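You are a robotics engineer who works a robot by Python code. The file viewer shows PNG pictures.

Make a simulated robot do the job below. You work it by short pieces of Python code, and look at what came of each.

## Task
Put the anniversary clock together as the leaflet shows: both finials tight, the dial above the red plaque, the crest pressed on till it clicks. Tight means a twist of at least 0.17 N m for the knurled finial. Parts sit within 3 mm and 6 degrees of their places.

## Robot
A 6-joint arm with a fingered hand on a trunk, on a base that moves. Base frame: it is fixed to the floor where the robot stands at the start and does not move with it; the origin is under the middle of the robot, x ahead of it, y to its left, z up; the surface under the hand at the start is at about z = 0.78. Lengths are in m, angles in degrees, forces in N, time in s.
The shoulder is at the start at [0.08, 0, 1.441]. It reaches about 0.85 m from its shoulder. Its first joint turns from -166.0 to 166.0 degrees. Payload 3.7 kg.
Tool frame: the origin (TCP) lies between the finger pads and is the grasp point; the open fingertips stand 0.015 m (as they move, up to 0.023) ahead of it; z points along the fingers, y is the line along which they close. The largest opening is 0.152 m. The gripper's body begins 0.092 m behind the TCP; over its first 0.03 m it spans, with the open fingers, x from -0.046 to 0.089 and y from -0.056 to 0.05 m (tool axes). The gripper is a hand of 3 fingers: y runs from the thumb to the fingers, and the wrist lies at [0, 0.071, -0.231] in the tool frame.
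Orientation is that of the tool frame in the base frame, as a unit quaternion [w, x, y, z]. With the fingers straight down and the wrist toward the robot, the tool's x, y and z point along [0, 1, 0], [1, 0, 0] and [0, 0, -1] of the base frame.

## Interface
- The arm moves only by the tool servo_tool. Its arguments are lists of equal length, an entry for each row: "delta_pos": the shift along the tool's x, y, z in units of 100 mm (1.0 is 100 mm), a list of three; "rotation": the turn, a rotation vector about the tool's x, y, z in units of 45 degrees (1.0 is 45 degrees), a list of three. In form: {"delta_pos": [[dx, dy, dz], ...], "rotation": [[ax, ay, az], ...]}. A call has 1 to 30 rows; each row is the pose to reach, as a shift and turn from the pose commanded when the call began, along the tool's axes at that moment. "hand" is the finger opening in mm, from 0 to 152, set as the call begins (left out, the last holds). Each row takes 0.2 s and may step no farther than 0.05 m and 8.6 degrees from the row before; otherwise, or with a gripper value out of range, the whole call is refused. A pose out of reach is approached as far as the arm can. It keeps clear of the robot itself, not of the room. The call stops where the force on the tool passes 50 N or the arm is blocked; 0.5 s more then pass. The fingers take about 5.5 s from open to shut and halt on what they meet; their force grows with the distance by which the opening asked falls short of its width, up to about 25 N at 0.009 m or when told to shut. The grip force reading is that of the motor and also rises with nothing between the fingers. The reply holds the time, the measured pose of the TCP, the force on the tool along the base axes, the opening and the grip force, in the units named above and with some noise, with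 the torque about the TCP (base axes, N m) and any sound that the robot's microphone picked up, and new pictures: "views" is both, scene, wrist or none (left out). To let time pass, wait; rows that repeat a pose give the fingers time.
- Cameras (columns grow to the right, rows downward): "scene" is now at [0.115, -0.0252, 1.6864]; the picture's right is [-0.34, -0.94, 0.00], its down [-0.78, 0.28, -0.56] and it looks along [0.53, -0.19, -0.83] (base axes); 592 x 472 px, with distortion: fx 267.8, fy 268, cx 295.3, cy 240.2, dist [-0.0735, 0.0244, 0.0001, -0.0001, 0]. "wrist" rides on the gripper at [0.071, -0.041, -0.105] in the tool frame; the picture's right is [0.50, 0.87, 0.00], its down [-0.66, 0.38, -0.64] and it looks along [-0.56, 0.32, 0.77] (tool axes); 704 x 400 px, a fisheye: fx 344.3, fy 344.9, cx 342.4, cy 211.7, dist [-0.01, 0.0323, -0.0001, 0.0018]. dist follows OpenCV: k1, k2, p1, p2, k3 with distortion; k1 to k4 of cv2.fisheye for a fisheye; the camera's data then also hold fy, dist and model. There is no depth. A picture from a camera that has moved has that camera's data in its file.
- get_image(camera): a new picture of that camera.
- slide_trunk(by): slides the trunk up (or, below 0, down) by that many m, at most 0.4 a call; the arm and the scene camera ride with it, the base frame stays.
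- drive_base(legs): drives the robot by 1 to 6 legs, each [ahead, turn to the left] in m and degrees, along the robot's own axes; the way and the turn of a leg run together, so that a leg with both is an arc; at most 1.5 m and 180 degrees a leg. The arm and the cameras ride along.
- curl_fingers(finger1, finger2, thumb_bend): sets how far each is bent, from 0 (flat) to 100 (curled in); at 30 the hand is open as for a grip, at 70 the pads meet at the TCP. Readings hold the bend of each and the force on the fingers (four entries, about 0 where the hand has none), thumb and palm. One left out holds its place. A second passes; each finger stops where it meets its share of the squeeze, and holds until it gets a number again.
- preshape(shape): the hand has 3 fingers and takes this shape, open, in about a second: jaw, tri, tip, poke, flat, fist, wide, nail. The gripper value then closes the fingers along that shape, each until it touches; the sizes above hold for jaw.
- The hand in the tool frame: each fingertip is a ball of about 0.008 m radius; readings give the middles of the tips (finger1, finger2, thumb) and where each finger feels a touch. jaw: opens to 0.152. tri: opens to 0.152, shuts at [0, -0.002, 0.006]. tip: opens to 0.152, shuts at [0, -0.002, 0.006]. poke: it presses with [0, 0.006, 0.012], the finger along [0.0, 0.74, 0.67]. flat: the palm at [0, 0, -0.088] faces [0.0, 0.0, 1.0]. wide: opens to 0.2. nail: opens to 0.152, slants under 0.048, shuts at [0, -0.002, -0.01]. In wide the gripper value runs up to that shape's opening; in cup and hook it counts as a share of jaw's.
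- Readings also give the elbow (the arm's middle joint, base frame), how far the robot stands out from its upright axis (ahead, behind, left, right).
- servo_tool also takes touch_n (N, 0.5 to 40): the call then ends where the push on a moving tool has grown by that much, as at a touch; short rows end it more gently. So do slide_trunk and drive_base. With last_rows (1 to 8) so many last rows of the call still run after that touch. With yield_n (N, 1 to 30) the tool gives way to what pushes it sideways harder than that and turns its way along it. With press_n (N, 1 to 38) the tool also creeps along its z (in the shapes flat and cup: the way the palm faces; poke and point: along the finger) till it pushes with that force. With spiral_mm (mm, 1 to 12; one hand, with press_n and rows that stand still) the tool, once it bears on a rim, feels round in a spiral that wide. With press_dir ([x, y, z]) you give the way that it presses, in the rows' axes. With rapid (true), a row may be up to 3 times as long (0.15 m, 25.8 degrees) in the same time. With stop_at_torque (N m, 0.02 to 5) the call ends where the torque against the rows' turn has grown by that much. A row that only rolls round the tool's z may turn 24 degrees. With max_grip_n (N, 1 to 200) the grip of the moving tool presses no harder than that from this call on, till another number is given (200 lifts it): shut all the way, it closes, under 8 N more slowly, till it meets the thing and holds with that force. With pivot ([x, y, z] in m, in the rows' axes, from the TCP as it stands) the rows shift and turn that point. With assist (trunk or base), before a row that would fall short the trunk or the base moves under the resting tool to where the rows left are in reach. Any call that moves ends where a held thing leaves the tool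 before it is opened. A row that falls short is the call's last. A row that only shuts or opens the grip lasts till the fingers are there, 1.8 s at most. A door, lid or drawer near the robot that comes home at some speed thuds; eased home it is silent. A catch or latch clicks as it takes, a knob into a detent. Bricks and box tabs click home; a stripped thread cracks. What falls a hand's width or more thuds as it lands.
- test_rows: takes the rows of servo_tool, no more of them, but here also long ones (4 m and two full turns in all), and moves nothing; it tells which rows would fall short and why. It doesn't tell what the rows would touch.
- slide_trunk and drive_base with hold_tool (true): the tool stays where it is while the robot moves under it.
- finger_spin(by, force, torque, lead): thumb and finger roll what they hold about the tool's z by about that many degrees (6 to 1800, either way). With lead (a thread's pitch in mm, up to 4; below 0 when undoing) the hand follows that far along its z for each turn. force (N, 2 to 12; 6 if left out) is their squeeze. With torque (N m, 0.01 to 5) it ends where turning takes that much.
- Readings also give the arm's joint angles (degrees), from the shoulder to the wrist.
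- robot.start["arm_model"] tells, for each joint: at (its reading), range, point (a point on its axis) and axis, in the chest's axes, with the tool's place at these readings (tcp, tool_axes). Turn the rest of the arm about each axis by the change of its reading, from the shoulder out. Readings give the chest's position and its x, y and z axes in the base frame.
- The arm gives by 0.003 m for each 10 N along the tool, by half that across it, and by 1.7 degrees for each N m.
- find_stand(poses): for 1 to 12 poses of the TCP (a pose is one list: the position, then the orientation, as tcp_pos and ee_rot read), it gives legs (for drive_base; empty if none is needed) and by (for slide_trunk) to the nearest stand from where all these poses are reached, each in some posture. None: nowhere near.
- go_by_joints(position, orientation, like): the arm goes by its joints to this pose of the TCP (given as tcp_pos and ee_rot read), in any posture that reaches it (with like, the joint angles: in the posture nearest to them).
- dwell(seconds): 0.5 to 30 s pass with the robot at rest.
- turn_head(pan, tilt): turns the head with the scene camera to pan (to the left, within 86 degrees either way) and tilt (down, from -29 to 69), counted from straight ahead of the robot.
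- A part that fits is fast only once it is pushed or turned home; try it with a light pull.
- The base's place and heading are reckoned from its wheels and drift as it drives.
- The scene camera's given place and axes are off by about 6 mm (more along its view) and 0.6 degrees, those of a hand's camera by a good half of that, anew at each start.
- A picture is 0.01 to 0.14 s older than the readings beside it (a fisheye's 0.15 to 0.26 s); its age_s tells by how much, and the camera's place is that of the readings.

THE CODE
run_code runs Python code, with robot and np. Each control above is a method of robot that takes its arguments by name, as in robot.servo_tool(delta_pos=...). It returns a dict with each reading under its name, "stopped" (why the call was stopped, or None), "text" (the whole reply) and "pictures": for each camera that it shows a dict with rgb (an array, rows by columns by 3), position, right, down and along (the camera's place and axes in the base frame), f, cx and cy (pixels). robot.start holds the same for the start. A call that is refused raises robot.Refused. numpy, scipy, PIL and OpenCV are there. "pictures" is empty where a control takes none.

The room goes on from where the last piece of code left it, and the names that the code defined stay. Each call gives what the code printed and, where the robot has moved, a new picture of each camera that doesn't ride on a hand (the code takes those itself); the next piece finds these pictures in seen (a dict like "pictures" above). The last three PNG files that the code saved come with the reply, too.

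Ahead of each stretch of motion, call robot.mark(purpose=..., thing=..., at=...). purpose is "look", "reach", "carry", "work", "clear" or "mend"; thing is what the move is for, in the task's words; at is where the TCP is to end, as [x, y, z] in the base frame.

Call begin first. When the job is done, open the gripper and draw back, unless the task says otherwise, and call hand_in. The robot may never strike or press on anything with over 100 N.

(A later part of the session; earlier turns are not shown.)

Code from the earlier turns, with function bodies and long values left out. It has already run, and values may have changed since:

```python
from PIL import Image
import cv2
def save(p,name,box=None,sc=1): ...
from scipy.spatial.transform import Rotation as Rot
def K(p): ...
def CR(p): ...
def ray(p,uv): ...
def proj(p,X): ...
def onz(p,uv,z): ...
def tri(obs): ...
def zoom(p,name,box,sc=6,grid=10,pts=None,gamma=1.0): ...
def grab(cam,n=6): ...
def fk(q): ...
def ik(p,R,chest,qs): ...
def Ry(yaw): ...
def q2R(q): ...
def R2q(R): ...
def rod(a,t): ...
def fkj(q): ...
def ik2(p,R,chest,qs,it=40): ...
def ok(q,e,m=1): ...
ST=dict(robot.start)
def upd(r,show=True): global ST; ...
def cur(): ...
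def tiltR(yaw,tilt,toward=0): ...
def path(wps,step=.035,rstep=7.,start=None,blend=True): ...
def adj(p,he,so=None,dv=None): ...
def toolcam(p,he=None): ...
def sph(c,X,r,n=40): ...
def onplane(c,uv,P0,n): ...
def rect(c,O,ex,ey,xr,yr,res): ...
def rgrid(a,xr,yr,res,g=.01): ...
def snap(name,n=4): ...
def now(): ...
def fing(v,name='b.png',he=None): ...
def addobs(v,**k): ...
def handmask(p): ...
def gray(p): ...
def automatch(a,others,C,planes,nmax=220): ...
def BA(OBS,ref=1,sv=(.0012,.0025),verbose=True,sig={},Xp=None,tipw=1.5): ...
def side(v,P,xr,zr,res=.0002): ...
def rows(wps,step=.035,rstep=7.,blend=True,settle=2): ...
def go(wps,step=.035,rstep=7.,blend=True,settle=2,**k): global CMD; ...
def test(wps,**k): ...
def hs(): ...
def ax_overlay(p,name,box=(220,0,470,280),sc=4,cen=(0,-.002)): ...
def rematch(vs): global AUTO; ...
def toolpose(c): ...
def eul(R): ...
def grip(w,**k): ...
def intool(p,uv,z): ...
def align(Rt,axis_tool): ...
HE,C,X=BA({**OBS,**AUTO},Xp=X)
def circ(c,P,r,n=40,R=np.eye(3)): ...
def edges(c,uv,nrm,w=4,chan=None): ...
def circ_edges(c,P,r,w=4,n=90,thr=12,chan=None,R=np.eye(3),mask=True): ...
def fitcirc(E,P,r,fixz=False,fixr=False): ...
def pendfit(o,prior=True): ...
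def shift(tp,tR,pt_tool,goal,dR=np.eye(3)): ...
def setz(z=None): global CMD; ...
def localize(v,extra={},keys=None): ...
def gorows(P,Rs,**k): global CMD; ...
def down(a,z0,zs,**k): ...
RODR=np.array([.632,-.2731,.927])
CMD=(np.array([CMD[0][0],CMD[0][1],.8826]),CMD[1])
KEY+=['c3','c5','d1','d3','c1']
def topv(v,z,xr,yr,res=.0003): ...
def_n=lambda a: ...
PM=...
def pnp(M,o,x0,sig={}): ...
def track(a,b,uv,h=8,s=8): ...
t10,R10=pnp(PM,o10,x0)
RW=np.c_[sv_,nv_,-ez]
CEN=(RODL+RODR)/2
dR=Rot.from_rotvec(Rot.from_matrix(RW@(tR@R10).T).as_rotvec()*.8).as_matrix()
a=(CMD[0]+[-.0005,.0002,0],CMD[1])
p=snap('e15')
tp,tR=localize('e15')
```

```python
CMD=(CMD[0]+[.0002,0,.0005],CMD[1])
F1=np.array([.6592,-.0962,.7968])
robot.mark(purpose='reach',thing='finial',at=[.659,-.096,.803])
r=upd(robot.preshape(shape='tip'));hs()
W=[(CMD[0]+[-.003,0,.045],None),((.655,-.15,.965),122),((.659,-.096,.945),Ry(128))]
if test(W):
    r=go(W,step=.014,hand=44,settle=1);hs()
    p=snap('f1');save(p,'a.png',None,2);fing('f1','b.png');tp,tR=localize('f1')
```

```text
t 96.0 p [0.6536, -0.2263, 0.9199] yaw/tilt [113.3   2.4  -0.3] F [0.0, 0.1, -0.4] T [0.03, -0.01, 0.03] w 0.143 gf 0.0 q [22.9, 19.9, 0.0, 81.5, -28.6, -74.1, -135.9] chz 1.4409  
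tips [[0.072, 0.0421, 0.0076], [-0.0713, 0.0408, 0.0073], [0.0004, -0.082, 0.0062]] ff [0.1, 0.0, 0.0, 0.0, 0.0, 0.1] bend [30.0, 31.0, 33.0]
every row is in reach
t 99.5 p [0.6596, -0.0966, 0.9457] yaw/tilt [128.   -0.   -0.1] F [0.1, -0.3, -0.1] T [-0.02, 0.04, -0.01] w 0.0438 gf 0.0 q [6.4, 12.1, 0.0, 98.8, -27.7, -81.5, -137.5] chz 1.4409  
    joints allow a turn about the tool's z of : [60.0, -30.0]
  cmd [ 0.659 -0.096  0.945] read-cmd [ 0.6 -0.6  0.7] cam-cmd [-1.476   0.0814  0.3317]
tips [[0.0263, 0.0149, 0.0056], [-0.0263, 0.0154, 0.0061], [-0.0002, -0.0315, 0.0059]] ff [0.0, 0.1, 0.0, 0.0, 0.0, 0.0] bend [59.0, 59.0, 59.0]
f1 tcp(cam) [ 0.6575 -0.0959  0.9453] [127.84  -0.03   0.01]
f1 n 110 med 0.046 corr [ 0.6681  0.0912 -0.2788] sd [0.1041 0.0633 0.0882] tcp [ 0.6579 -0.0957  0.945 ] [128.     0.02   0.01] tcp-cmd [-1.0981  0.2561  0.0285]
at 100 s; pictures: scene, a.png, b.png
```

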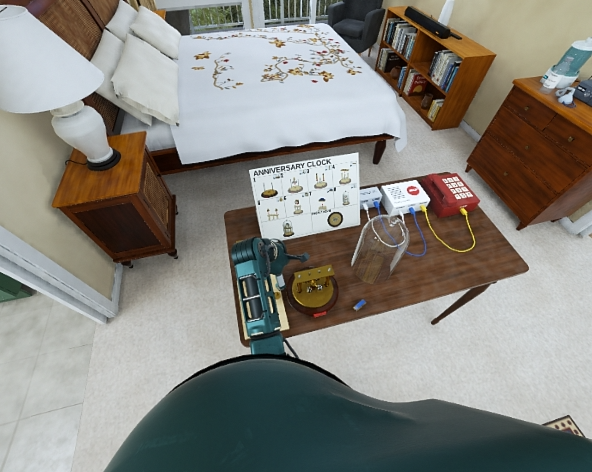

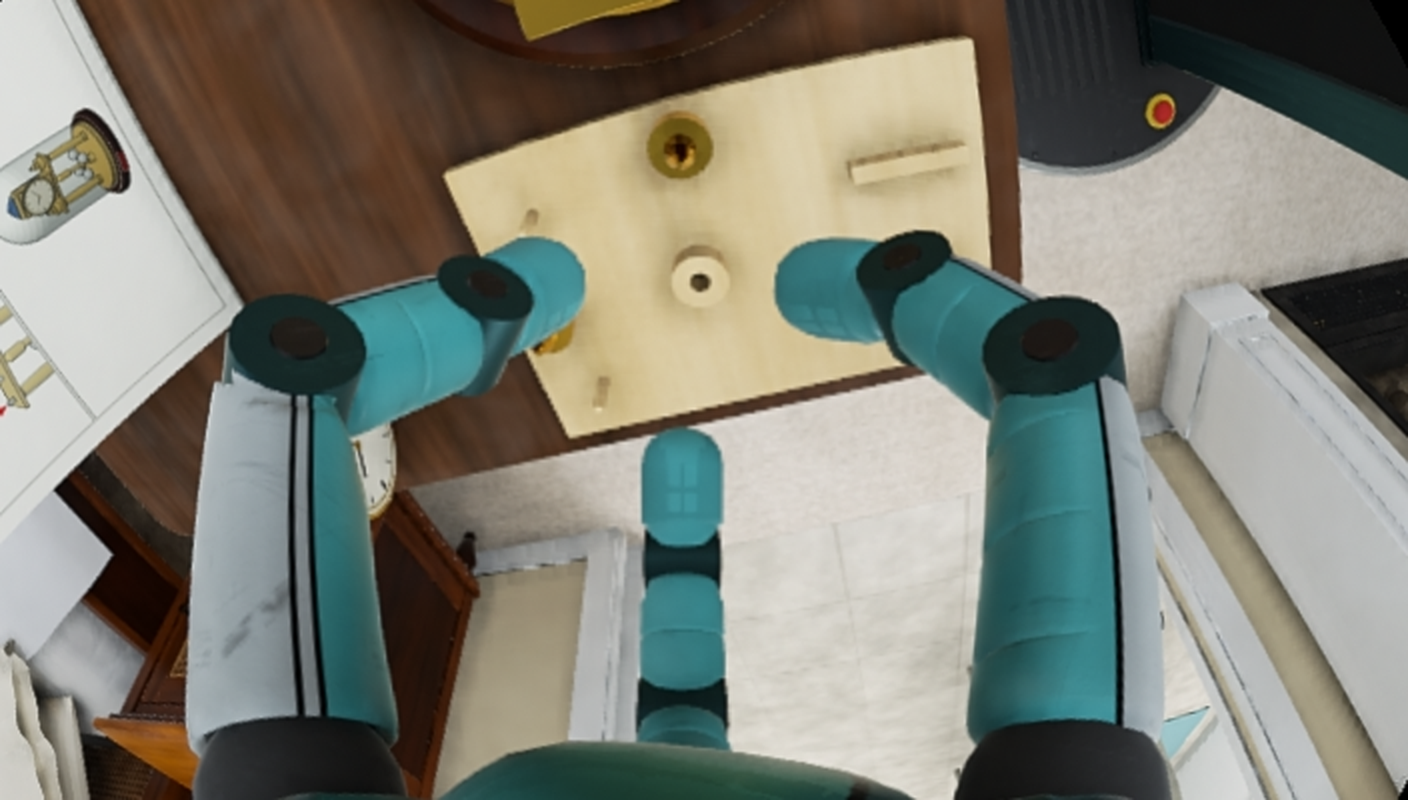

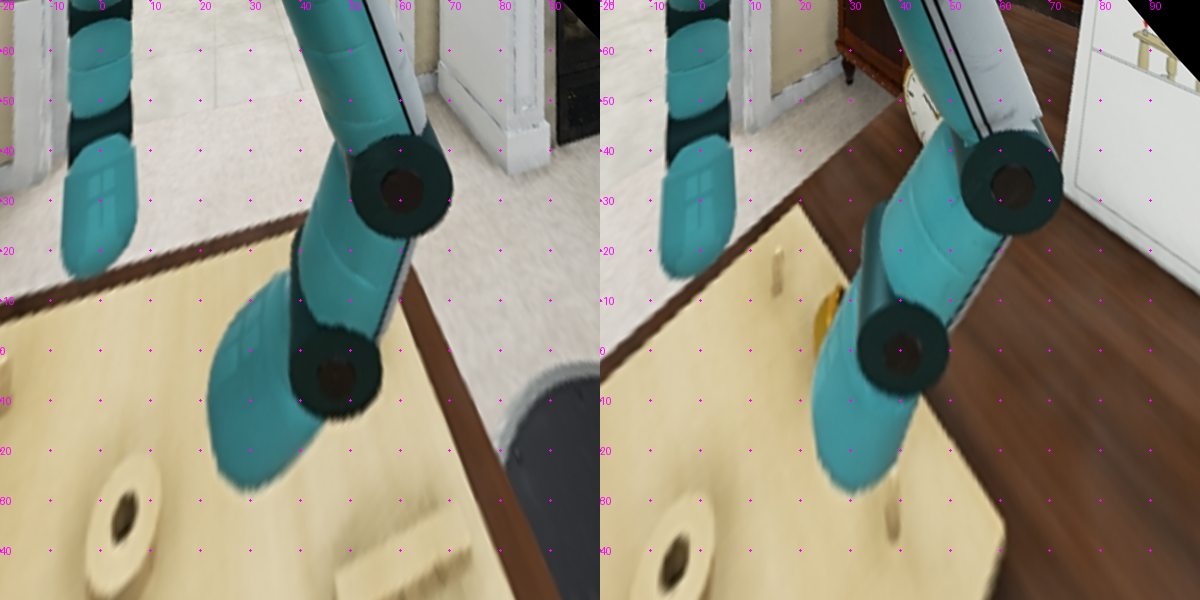

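```python
c=C['f1'];zoom(c,'a.png',(310,45,370,105),12,pts=circ(c,F1,.01225,24))
E=[(C[v],circ_edges(C[v],F1,.01225,w=4,thr=8,mask=False)) for v in('f1','e10')]
print(fitcirc(E,F1,.01225),fitcirc(E,F1,.01225,True))
for v in('c5','c3','p1','e15'):
    e=circ_edges(C[v],(.6377,-.2232,.798),.089,w=8,thr=3)
    if len(e)>10:print(v,fitcirc([(C[v],e)],(.6377,-.2232,.798),.089,True))
ch=np.array(ST['chest position'])
for P,y in[((.655,-.05,.92),100),((.65,-.04,.88),65),((.65,-.05,.855),38),((.659,-.096,.85),38),((.659,-.096,.83),38),((.659,-.096,.803),38)]:
    print(P,y,[(dz,ok(*ik2(P,Ry(y),ch+[0,0,dz],[0,40,0,50,-20,-90,-y]))) for dz in(.03,0,-.02,-.04,-.06)],np.round(ik2(P,Ry(y),ch,[0,40,0,50,-20,-90,-y])[0]))
test([((.655,-.05,.92),100),((.65,-.04,.88),65),((.65,-.05,.855),38),((.659,-.096,.845),38),((.659,-.096,.803),38)])
Image.fromarray(side('c5',(.6377,-.2232),(-.11,.11),(.74,.86),.0002)).save('b.png')
```

```text
(array([ 0.6589, -0.096 ,  0.798 ,  0.0124]), 0.159, 180) (array([ 0.6594, -0.096 ,  0.7968,  0.0124]), 0.266, 180)
c5 (array([ 0.6378, -0.2227,  0.798 ,  0.0889]), 2.272, 60)
c3 (array([ 0.6369, -0.2264,  0.798 ,  0.0916]), 0.489, 50)
p1 (array([ 0.6362, -0.223 ,  0.798 ,  0.0899]), 1.004, 36)
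e15 (array([ 0.6364, -0.2253,  0.798 ,  0.092 ]), 0.29, 36)
(0.655, -0.05, 0.92) 100 [(0.03, True), (0, True), (-0.02, True), (-0.04, True), (-0.06, True)] [  -3.   17.    0.   85.  -40.  -96. -104.]
(0.65, -0.04, 0.88) 65 [(0.03, True), (0, True), (-0.02, True), (-0.04, False), (-0.06, False)] [  -3.   24.    0.   65.  -36. -108.  -68.]
(0.65, -0.05, 0.855) 38 [(0.03, True), (0, True), (-0.02, False), (-0.04, False), (-0.06, False)] [   1.   32.    0.   46.  -25. -110.  -41.]
(0.659, -0.096, 0.85) 38 [(0.03, np.False_), (0, True), (-0.02, True), (-0.04, False), (-0.06, False)] [   6.   37.    0.   36.  -27. -103.  -43.]
(0.659, -0.096, 0.83) 38 [(0.03, np.False_), (0, np.False_), (-0.02, True), (-0.04, True), (-0.06, False)] [  6.  45.   0.  16. -27. -90. -37.]
(0.659, -0.096, 0.803) 38 [(0.03, np.False_), (0, np.False_), (-0.02, np.False_), (-0.04, True), (-0.06, True)] [  6.  41.   0.  18. -26. -90. -38.]
would fall short: row 17 (row 17: the arm is stretched; short by 0.016 m and 0.0 degrees; the last pose is in reach with the trunk moved by -0.05 m; with assist the robot looks for a place from which the rows are in reach)
at 100 s; pictures: scene, a.png, b.png
```

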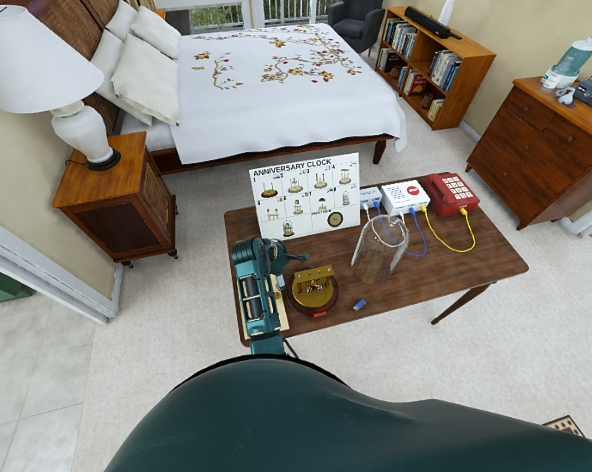

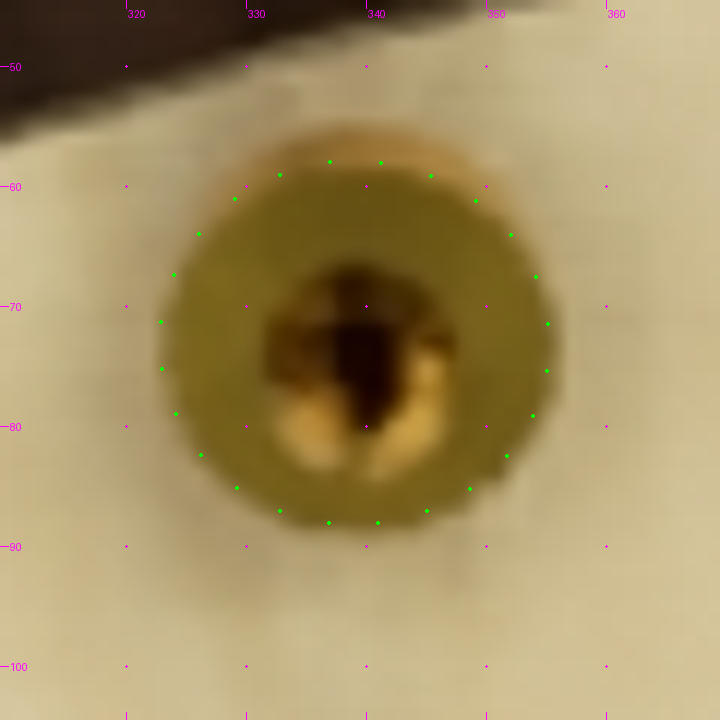

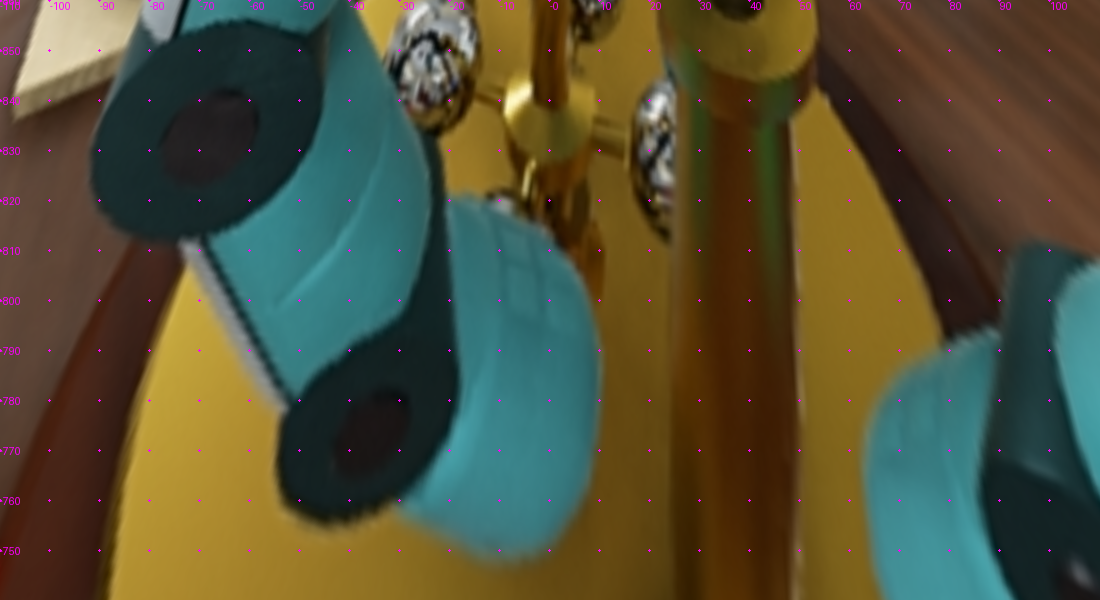

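```python
F1=np.array([.659,-.096,.798]);GC=np.array([-.0006,.0006,0])
g=F1-Ry(40)@GC
W=[((.657,-.066,.925),100),((.655,-.06,.89),68),((.655,-.07,.866),42),((g[0],g[1],.861),40)]
if test(W):
    r=go(W,step=.02,hand=40,settle=2);hs()
    p=snap('f2');save(p,'a.png',None,2);tp,tR=localize('f2');ax_overlay(p,'b.png',(220,50,470,280),5,cen=GC)
    print(proj(C['f2'],F1))
```

```text
every row is in reach
t 103.2 p [0.6592, -0.0974, 0.8613] yaw/tilt [40.1  0.1 -0.3] F [-0.8, 0.0, -0.3] T [0.0, -0.02, 0.03] w 0.0406 gf 0.1 q [6.3, 31.7, 0.0, 48.5, -29.6, -107.9, -48.4] chz 1.4409  
    joints allow a turn about the tool's z of : [220.0, -120.0]
  cmd [ 0.6582 -0.0959  0.861 ] read-cmd [ 1.0453 -1.474   0.3   ] cam-cmd [ 0.6905 -1.5166 -0.7413]
tips [[0.0245, 0.0147, 0.0053], [-0.0248, 0.0142, 0.0059], [0.0001, -0.0289, 0.0065]] ff [0.0, 0.1, 0.0, 0.0, 0.0, 0.0] bend [60.0, 60.0, 59.0]
f2 tcp(cam) [ 0.6588 -0.0974  0.8603] [40.01 -0.04 -0.42]
f2 n 35 med 0.054 corr [-0.2507  2.9571 -1.4467] sd [0.264  0.2013 0.2794] tcp [ 0.6589 -0.0946  0.8591] [40.08 -0.19 -0.51] tcp-cmd [ 0.7661  1.3635 -1.9457]
[339.0182 120.6724]
at 103 s; pictures: scene, a.png, b.png
```

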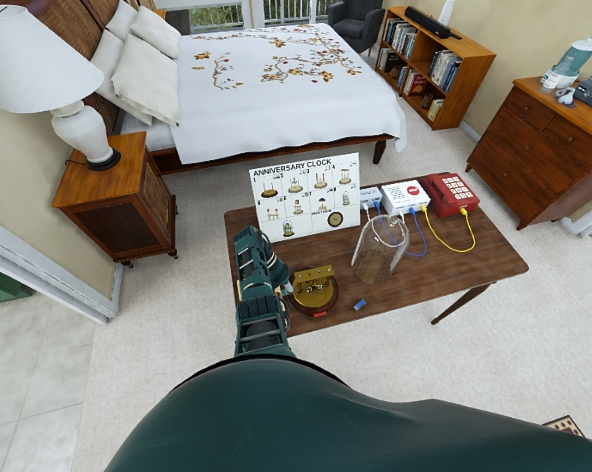

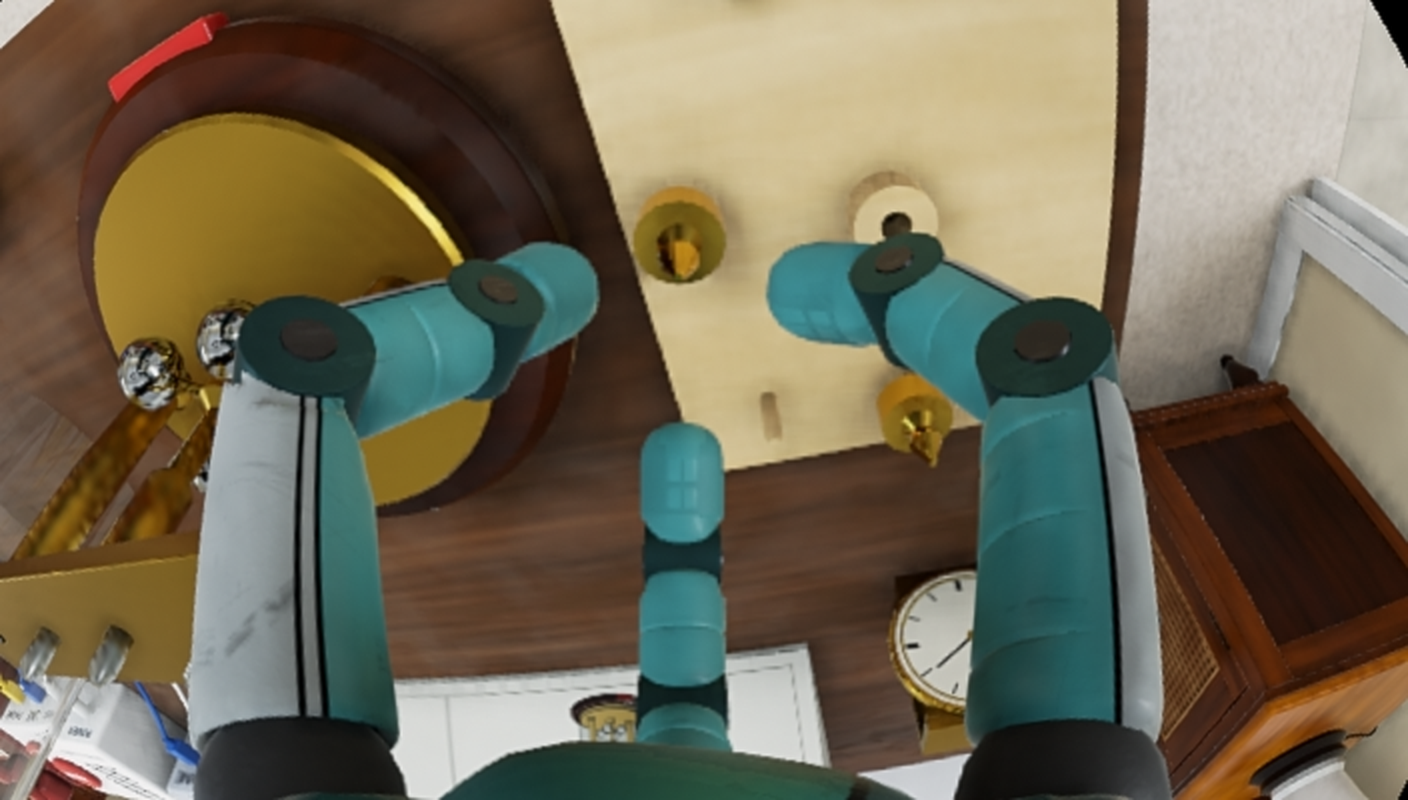

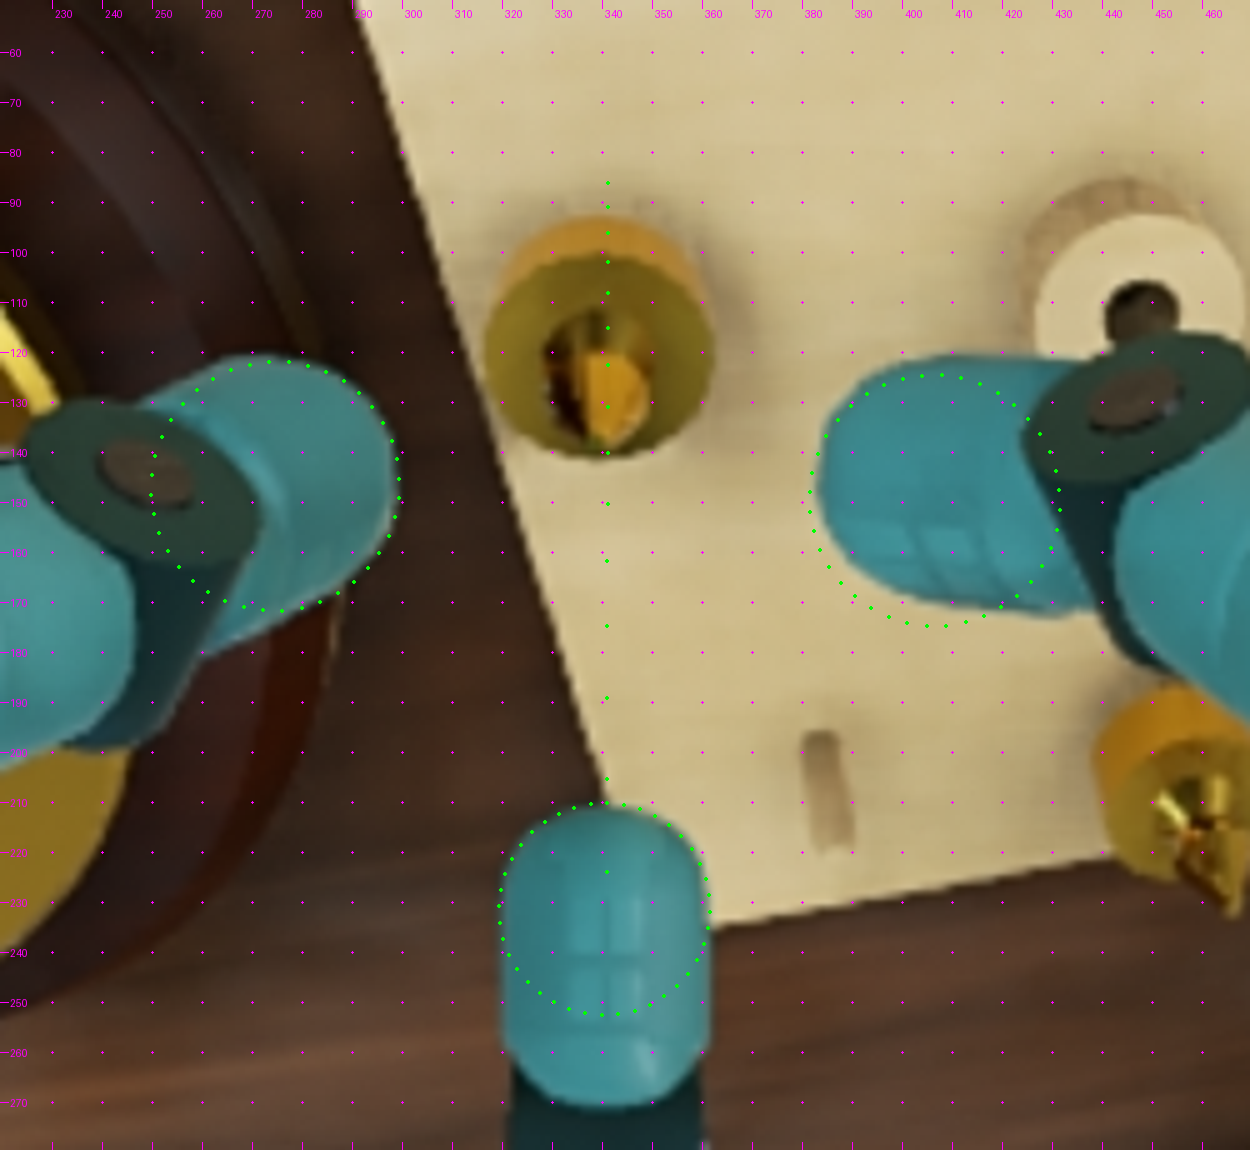

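```python
def trunk(by,**k):
    global CMD
    z0=ST['chest position'][2];r=upd(robot.slide_trunk(by=by,**k))
    if not k.get('hold_tool'): CMD=(CMD[0]+[0,0,by if not r['stopped'] else r['chest position'][2]-z0],CMD[1])
    return r
r=trunk(-.05,touch_n=4)
p=snap('f3');save(p,'a.png',None,2);KEY+=['f2'];tp,tR=localize('f3');ax_overlay(p,'b.png',(220,50,470,280),5,cen=GC)
print(proj(C['f3'],F1),tR.T@(F1-tp))
```

```text
t 106.8 p [0.6604, -0.0993, 0.8108] yaw/tilt [40.1  0.1 -0.3] F [0.4, -0.3, 0.3] T [0.01, 0.0, -0.01] w 0.0406 gf 0.0 q [6.2, 32.0, 0.0, 47.5, -29.5, -107.3, -48.0] chz 1.394  
f3 tcp(cam) [ 0.6592 -0.0984  0.8117] [40.05  0.02 -0.38]
f3 n 19 med 0.048 corr [ 0.4861  1.8425 -1.6993] sd [1.2289 1.059  1.2778] tcp [ 0.66   -0.0967  0.8102] [40.2  -0.12 -0.54] tcp-cmd [ 1.8251 -0.7502 -0.7846]
[341.4086 167.5066] [ 0.0013 -0.0003  0.0122]
at 107 s; pictures: scene, a.png, b.png
```

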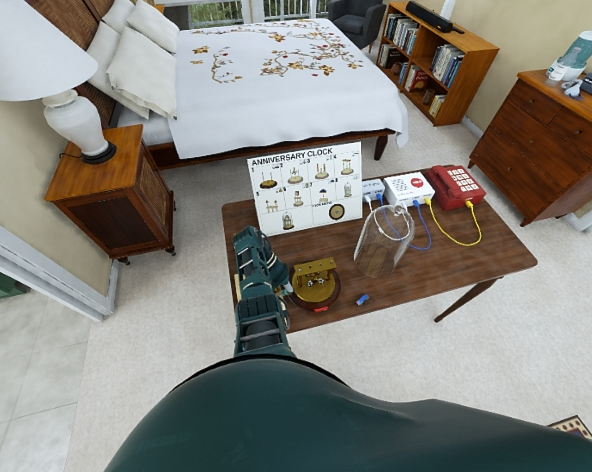

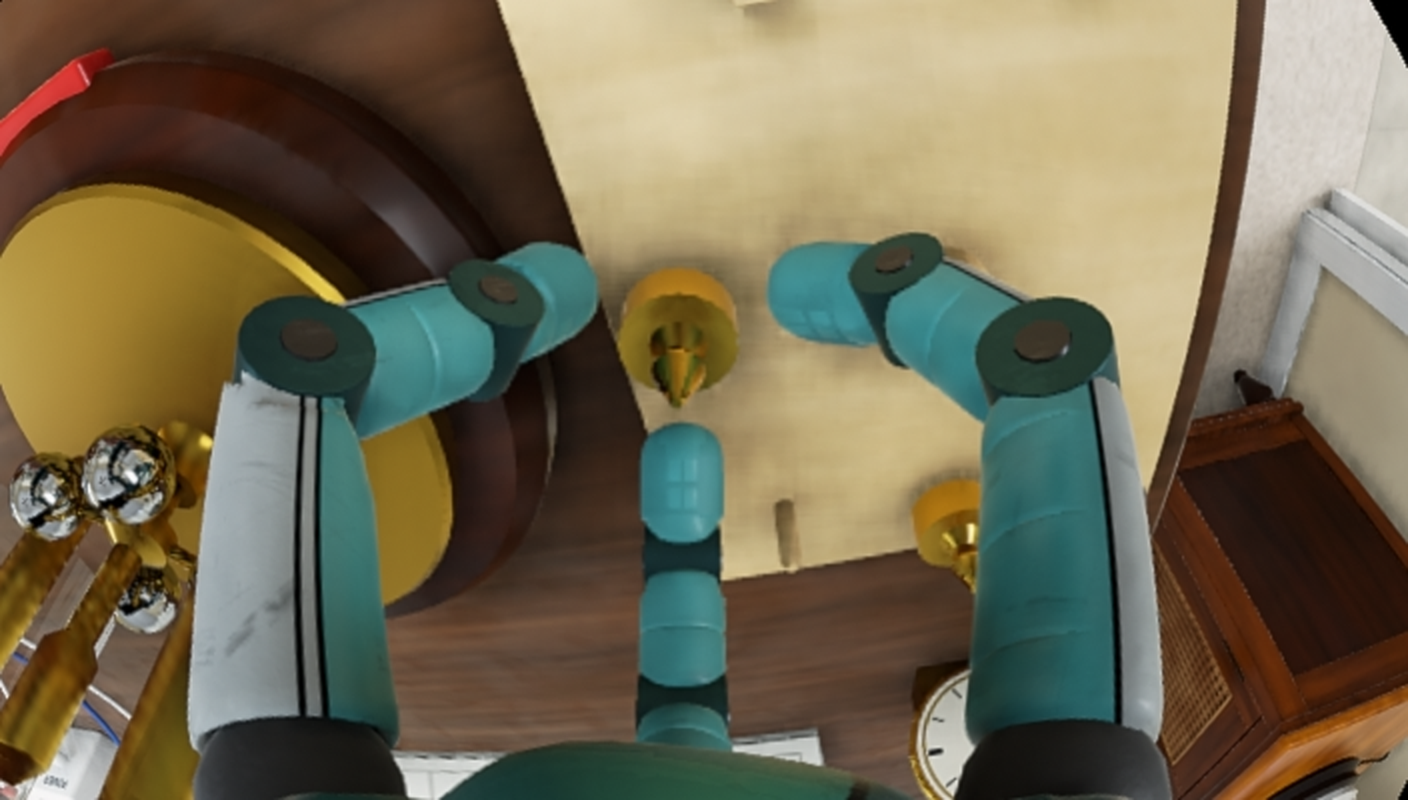

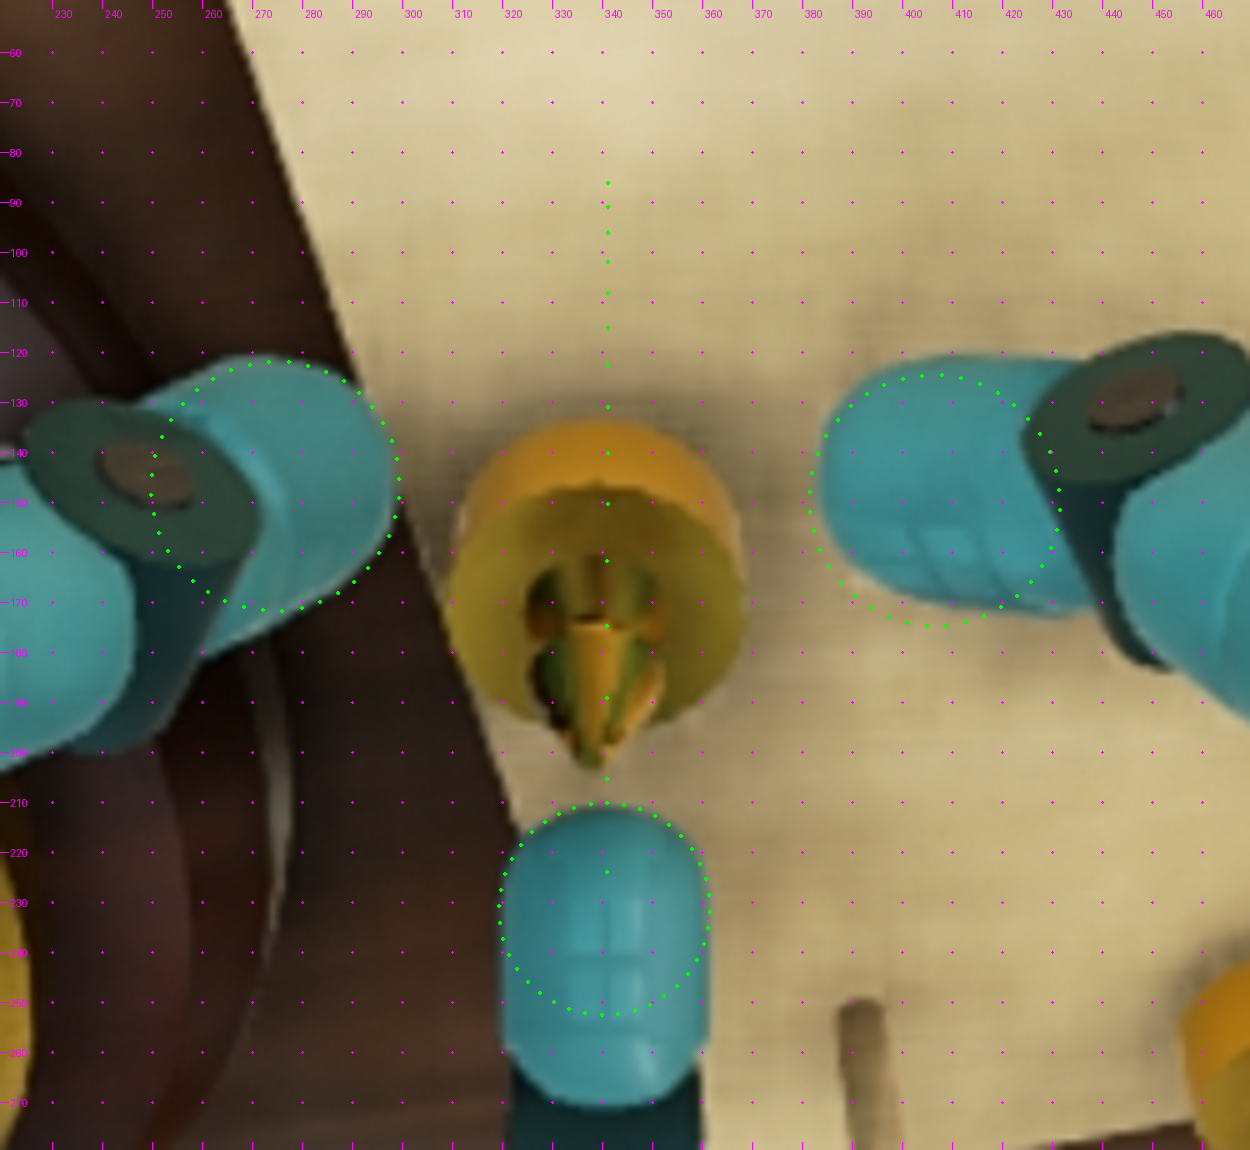

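```python
def finfit(p,P0,w=3,thr=6):
    tc=toolcam(p);P=np.array(P0,float)
    for it in range(2):
        uv=circ(tc,P,.0124,90);e=circ_edges(tc,P,.0124,w=w if it==0 else 2,thr=thr,mask=False)
        a=np.asarray(p['rgb']);teal=cv2.dilate(((a[...,2]>a[...,0]*1.15+3)).astype(np.uint8),np.ones((7,7),np.uint8));e=e[teal[e[:,1].round().astype(int),e[:,0].round().astype(int)]==0]
        s=fitcirc([(tc,e)],P,.0124,False,True);P=s[0][:3]
    print('fin',s);return P
Pf=finfit(p,intool(p,(338.7,171.2),.0126))
d=CMD[1]@(Pf-GC-[0,0,.005]);print(d)
r=go([(CMD[0]+[d[0],d[1],-.0075],None)],step=.004,hand=34,settle=2);hs()
p=snap('f4');Pf=finfit(p,GC+[0,0,.005])
if ST['contact_force'][2]<3:
    grip(0,max_grip_n=10)
    p=snap('f5');ax_overlay(p,'b.png',(260,110,420,250),8,cen=GC)
```

```text
fin (array([-0.0011, -0.0003,  0.0114,  0.0124]), 0.145, 90)
[-0.0004 -0.001  -0.0064]
t 108.0 p [0.6602, -0.098, 0.8039] yaw/tilt [40.1 -0.  -0.5] F [-0.3, -0.2, 0.7] T [0.03, 0.01, 0.0] w 0.0341 gf 0.2 q [6.3, 32.7, 0.0, 44.7, -29.3, -105.4, -47.0] chz 1.394  
    touch : [[0.0205, 0.0116, 0.0169], None, None]
    joints allow a turn about the tool's z of : [220.0, -120.0]
  cmd [ 0.6578 -0.0969  0.8035] read-cmd [ 2.3976 -1.0959  0.4   ] cam-cmd [ 0.9658 -2.5296  0.4733]
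tips [[0.0221, 0.013, 0.006], [-0.0221, 0.0123, 0.0058], [0.0, -0.025, 0.0057]] ff [0.5, 0.2, 0.0, 0.0, 0.0, 0.0] bend [61.0, 61.0, 61.0]
f4 tcp(cam) [ 0.6588 -0.0994  0.804 ] [40.   -0.05 -0.41]
fin (array([-0.0001, -0.0003,  0.0034,  0.0124]), 0.107, 78)
t 109.2 p [0.6601, -0.0979, 0.8035] yaw/tilt [40.   0.  -0.4] F [0.4, 0.6, 0.8] T [0.0, 0.02, -0.03] w 0.0207 gf 10.3 q [6.3, 32.6, 0.0, 44.8, -29.2, -105.4, -47.0] chz 1.394  
    mean force : [0.09, 0.23, 1.35]
    touch : [[0.0106, 0.0056, 0.0058], [-0.0106, 0.0063, 0.0052], [-0.0001, -0.0128, 0.006]]
    joints allow a turn about the tool's z of : [220.0, -120.0]
tips [[0.0146, 0.0085, 0.0063], [-0.016, 0.0077, 0.0066], [-0.0005, -0.0193, 0.0062]] ff [9.8, 9.3, 0.1, 0.1, 8.3, 0.0] bend [65.0, 66.0, 64.0]
f5 tcp(cam) [ 0.6587 -0.0993  0.8035] [40.   -0.01 -0.38]
at 109 s; pictures: scene, b.png
```

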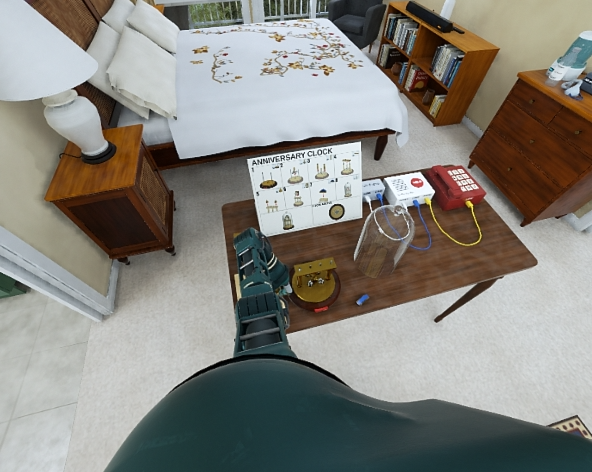

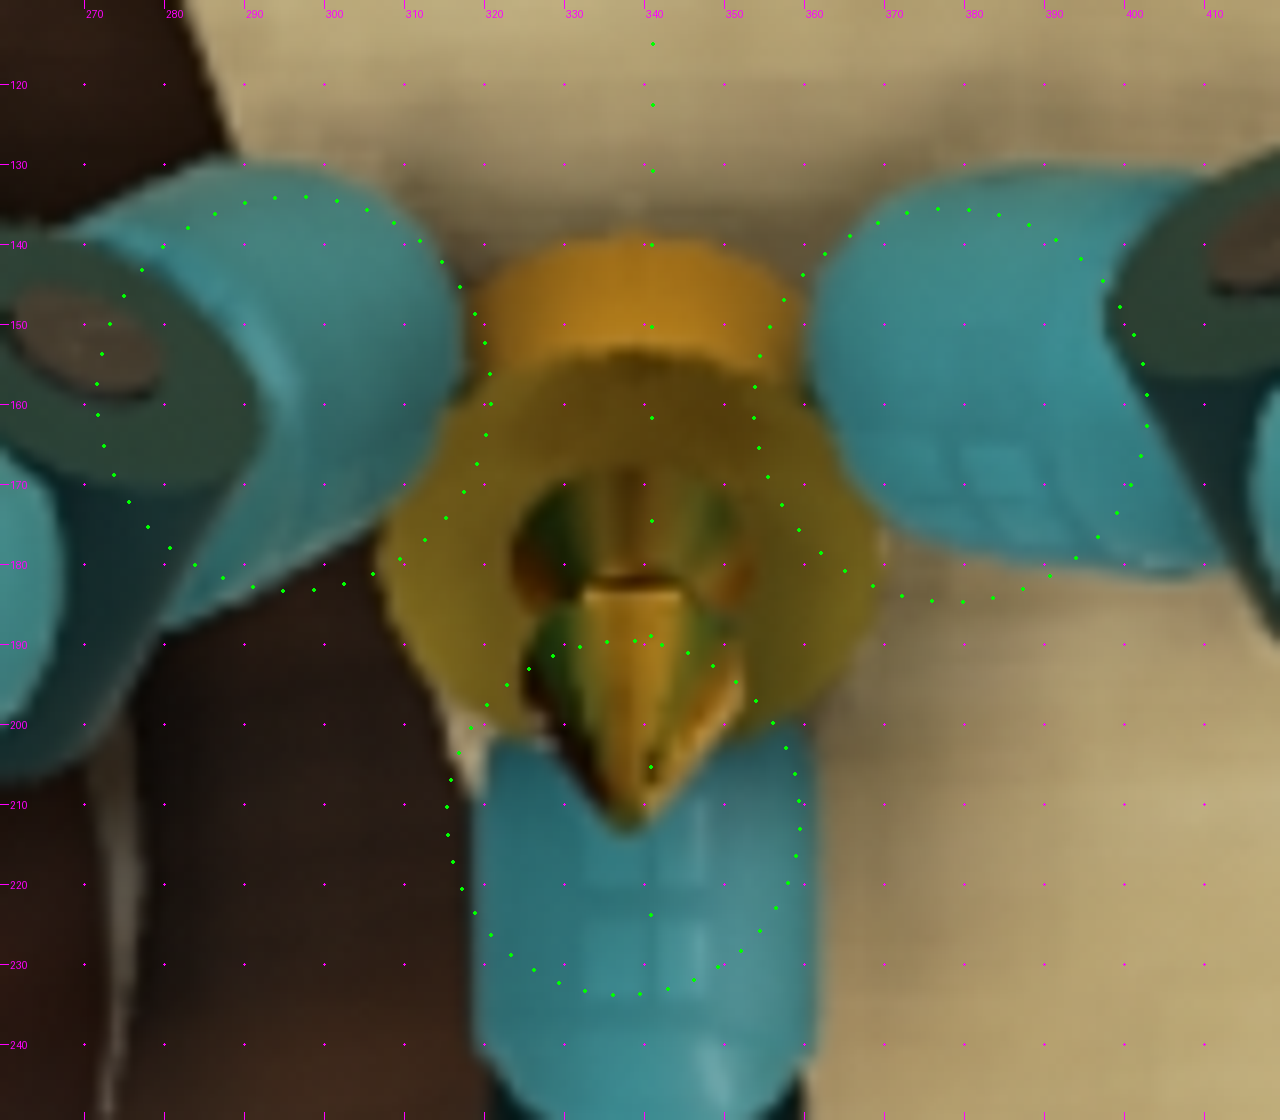

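```python
robot.mark(purpose='carry',thing='finial',at=[.632,-.273,.943])
r=trunk(round(ST['trunk travel left (down, up)'][1]-.002,3));hs()
g=RODR+[0,0,.026]-Ry(124)@[-.0005,-.0005,0]
W=[((.658,-.1,.925),58),((.655,-.125,.958),82),((.645,-.2,.966),105),(g+[0,0,.008],124),(g,None)]
if test(W):
    r=go(W,step=.02,settle=3);hs()
    p=snap('f6');save(p,'a.png',None,2);tp,tR=localize('f6');zoom(p,'b.png',(260,110,420,250),8,pts=circ(C['f6'],RODR,.003,12))
    Pf=finfit(p,[-.0003,-.0005,.0034])
```

```text
t 110.8 p [0.659, -0.0979, 0.8899] yaw/tilt [40.   0.  -0.4] F [-0.5, 0.3, -1.1] T [0.02, 0.03, 0.0] w 0.0207 gf 9.7 q [6.3, 32.3, 0.0, 45.7, -29.3, -105.9, -47.3] chz 1.4774  
    touch : [[0.0094, 0.0059, 0.0059], [-0.0106, 0.0061, 0.0065], [0.0005, -0.0126, 0.0058]]
tips [[0.0146, 0.0085, 0.0063], [-0.016, 0.0077, 0.0066], [-0.0005, -0.0193, 0.0062]] ff [9.4, 9.1, 0.1, 0.0, 8.7, 0.0] bend [65.0, 66.0, 64.0]
every row is in reach
t 114.9 p [0.6323, -0.2747, 0.953] yaw/tilt [124.1  -0.2  -0.3] F [0.0, -1.2, 0.0] T [0.02, 0.0, 0.02] w 0.0208 gf 9.9 q [32.4, 17.4, 0.0, 84.9, -16.6, -65.2, -154.5] chz 1.4774  
    mean force : [0.28, -0.42, -0.49]
    touch : [[0.0101, 0.0055, 0.0069], [-0.0102, 0.0062, 0.005], [0.0003, -0.0133, 0.0059]]
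    joints allow a turn about the tool's z of : [140.0, -10.0]
  cmd [ 0.6313 -0.273   0.953 ] read-cmd [ 0.9941 -1.7349 -0.    ] cam-cmd [-0.0434  0.0658 -0.1591]
tips [[0.0146, 0.0085, 0.0063], [-0.0153, 0.0089, 0.0055], [-0.0005, -0.0193, 0.0062]] ff [9.1, 8.5, 0.0, 0.0, 8.6, 0.1] bend [65.0, 65.0, 64.0]
f6 tcp(cam) [ 0.6313 -0.2729  0.9528] [123.99  -0.3   -0.27]
f6 n 67 med 0.047 corr [-0.0317 -0.0424  0.0007] sd [0.0942 0.0758 0.0904] tcp [ 0.631  -0.2728  0.9529] [124.09  -0.26  -0.23] tcp-cmd [-0.2646  0.1545 -0.1358]
fin (array([ 0.0001, -0.001 ,  0.003 ,  0.0124]), 0.072, 41)
at 115 s; pictures: scene, a.png, b.png
```

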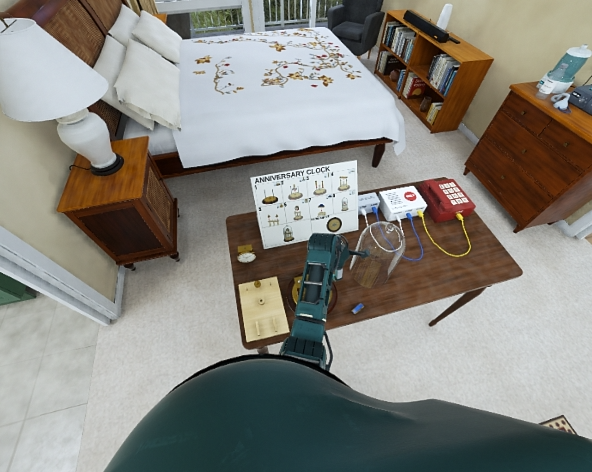

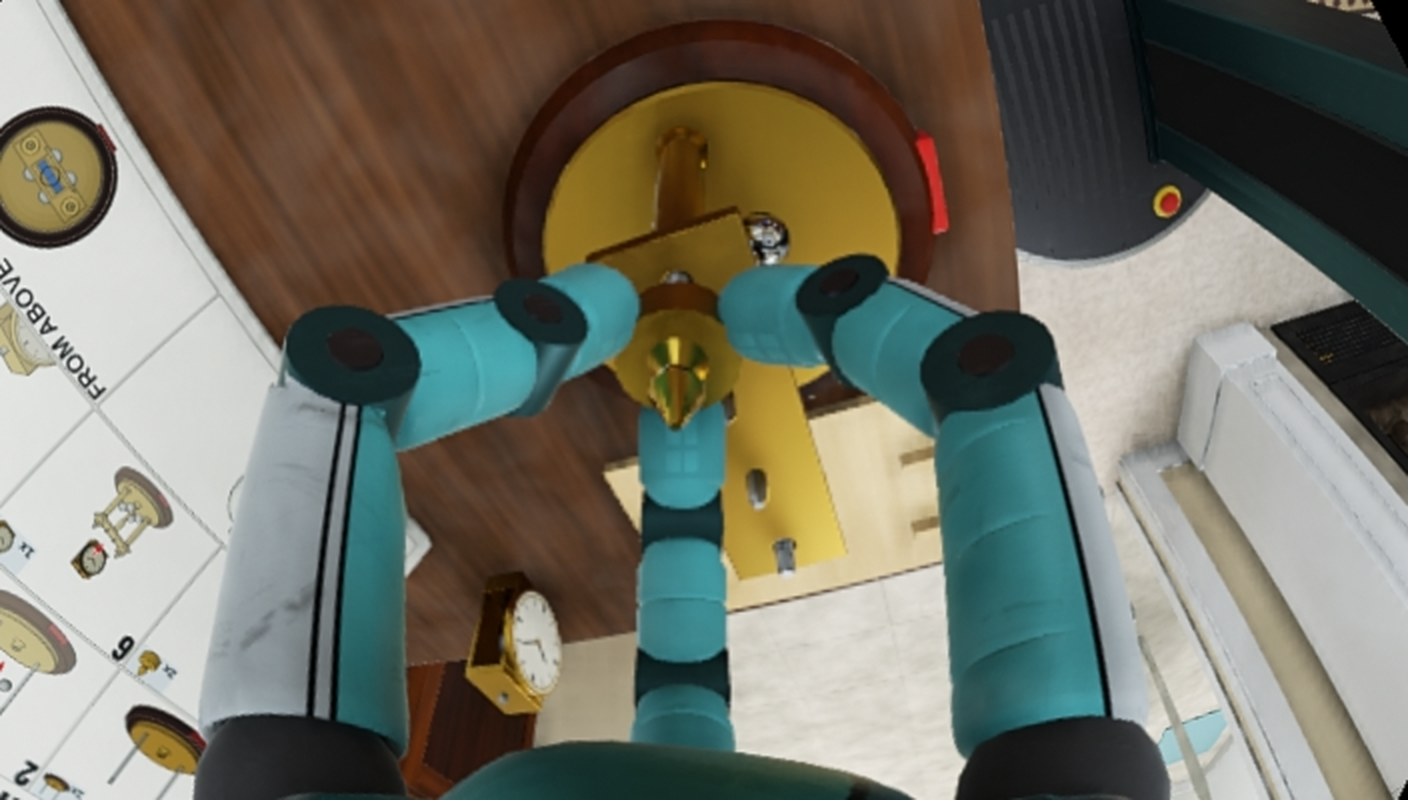

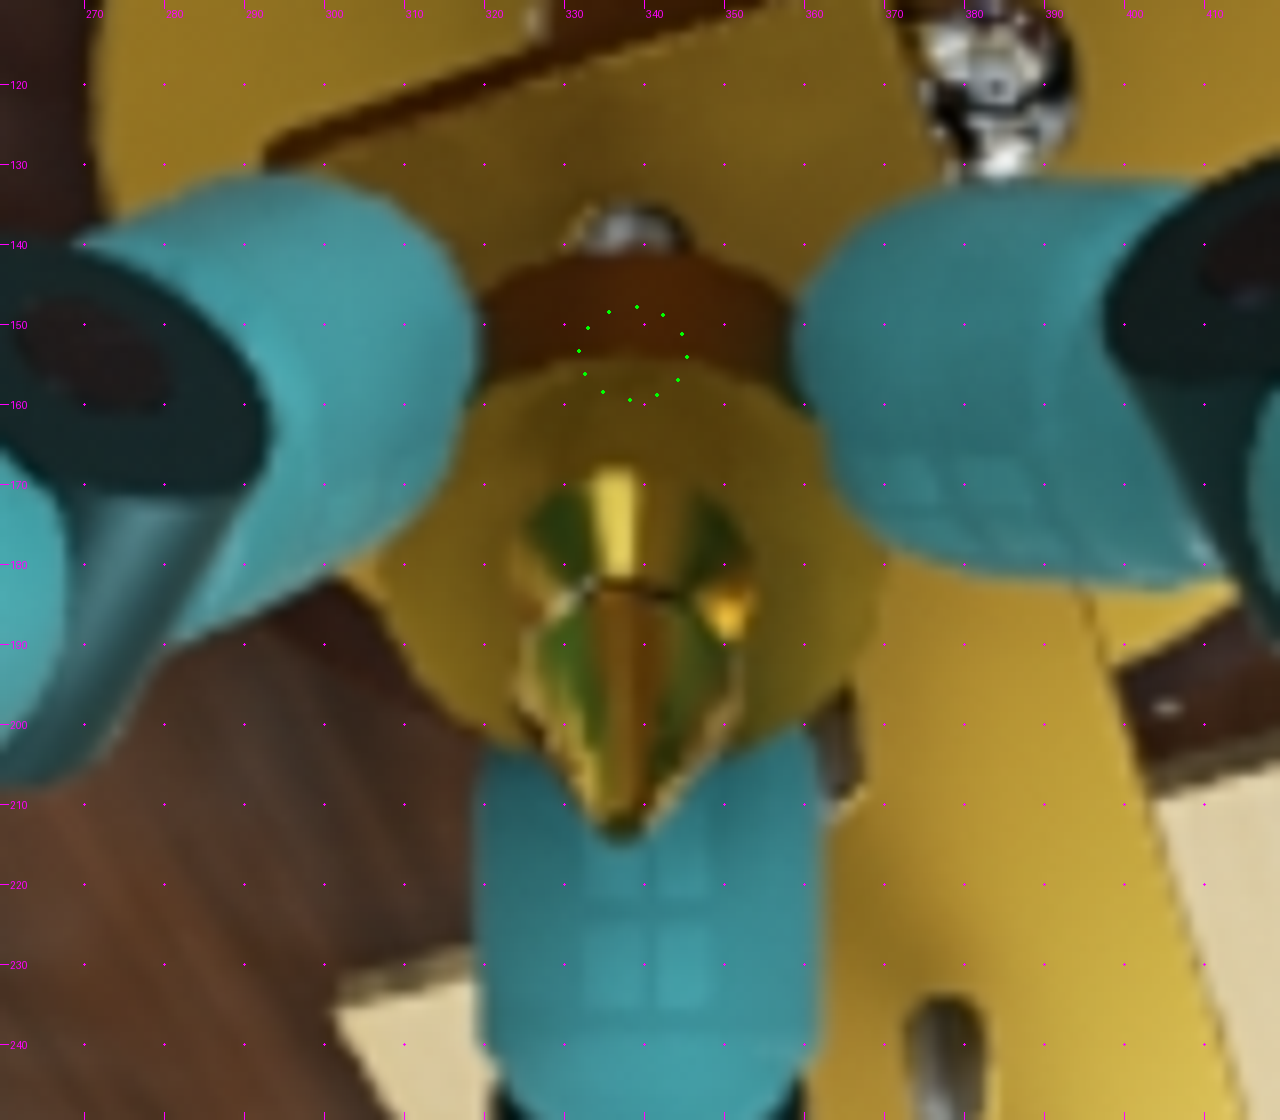

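```python
FC=np.array([-.0003,-.0007,.0168]);print(tp+tR@FC)
robot.mark(purpose='work',thing='finial',at=[.632,-.273,.933])
r=gorows([CMD[0]+[0,.0001,-z] for z in(.003,.006,.007)],CMD[1])
r=gorows([CMD[0]]*6,CMD[1],press_n=3);hs();print(r['text'].split('head pan')[1])
p=snap('f7');tp,tR=localize('f7');zoom(p,'b.png',(260,110,420,250),8,pts=circ(C['f7'],RODR,.003,12));print(tp+tR@FC)
```

```text
[ 0.6318 -0.2733  0.9361]
t 116.0 p [0.6321, -0.2727, 0.9467] yaw/tilt [124.1  -0.2  -0.3] F [0.0, 0.5, -0.6] T [0.03, -0.01, -0.03] w 0.0208 gf 10.4 q [32.3, 17.3, 0.0, 83.4, -16.9, -63.8, -153.9] chz 1.4774  
    touch : [[0.0092, 0.0064, 0.0066], [-0.0096, 0.0063, 0.0056], [0.0005, -0.0127, 0.0058]]
    joints allow a turn about the tool's z of : [130.0, -10.0]
t 117.7 p [0.6327, -0.2737, 0.9394] yaw/tilt [124.1  -0.2  -0.3] F [-0.5, 0.0, -0.8] T [0.02, -0.01, -0.04] w 0.0208 gf 10.5 q [32.3, 17.4, 0.0, 81.8, -17.1, -62.2, -153.3] chz 1.4774  
    mean force : [0.1, -0.01, -0.58]
    touch : [[0.01, 0.0063, 0.0064], [-0.0102, 0.0065, 0.006], [-0.0005, -0.013, 0.006]]
    joints allow a turn about the tool's z of : [120.0, -10.0]
tips [[0.0146, 0.0085, 0.0063], [-0.0153, 0.0089, 0.0055], [-0.0005, -0.0193, 0.0062]] ff [8.3, 8.4, 0.0, 0.0, 8.7, 0.0] bend [65.0, 65.0, 64.0]
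, tilt: [-19.8, 55.2]
f7 tcp(cam) [ 0.6319 -0.2736  0.9388] [123.95  -0.29  -0.34]
f7 n 64 med 0.048 corr [ 0.2735  1.1045 -0.8037] sd [0.087  0.0737 0.0818] tcp [ 0.632  -0.2722  0.9381] [124.07  -0.27  -0.21] tcp-cmd [ 0.6845  0.629  -7.916 ]
[ 0.6327 -0.2727  0.9213]
at 118 s; pictures: scene, b.png
```

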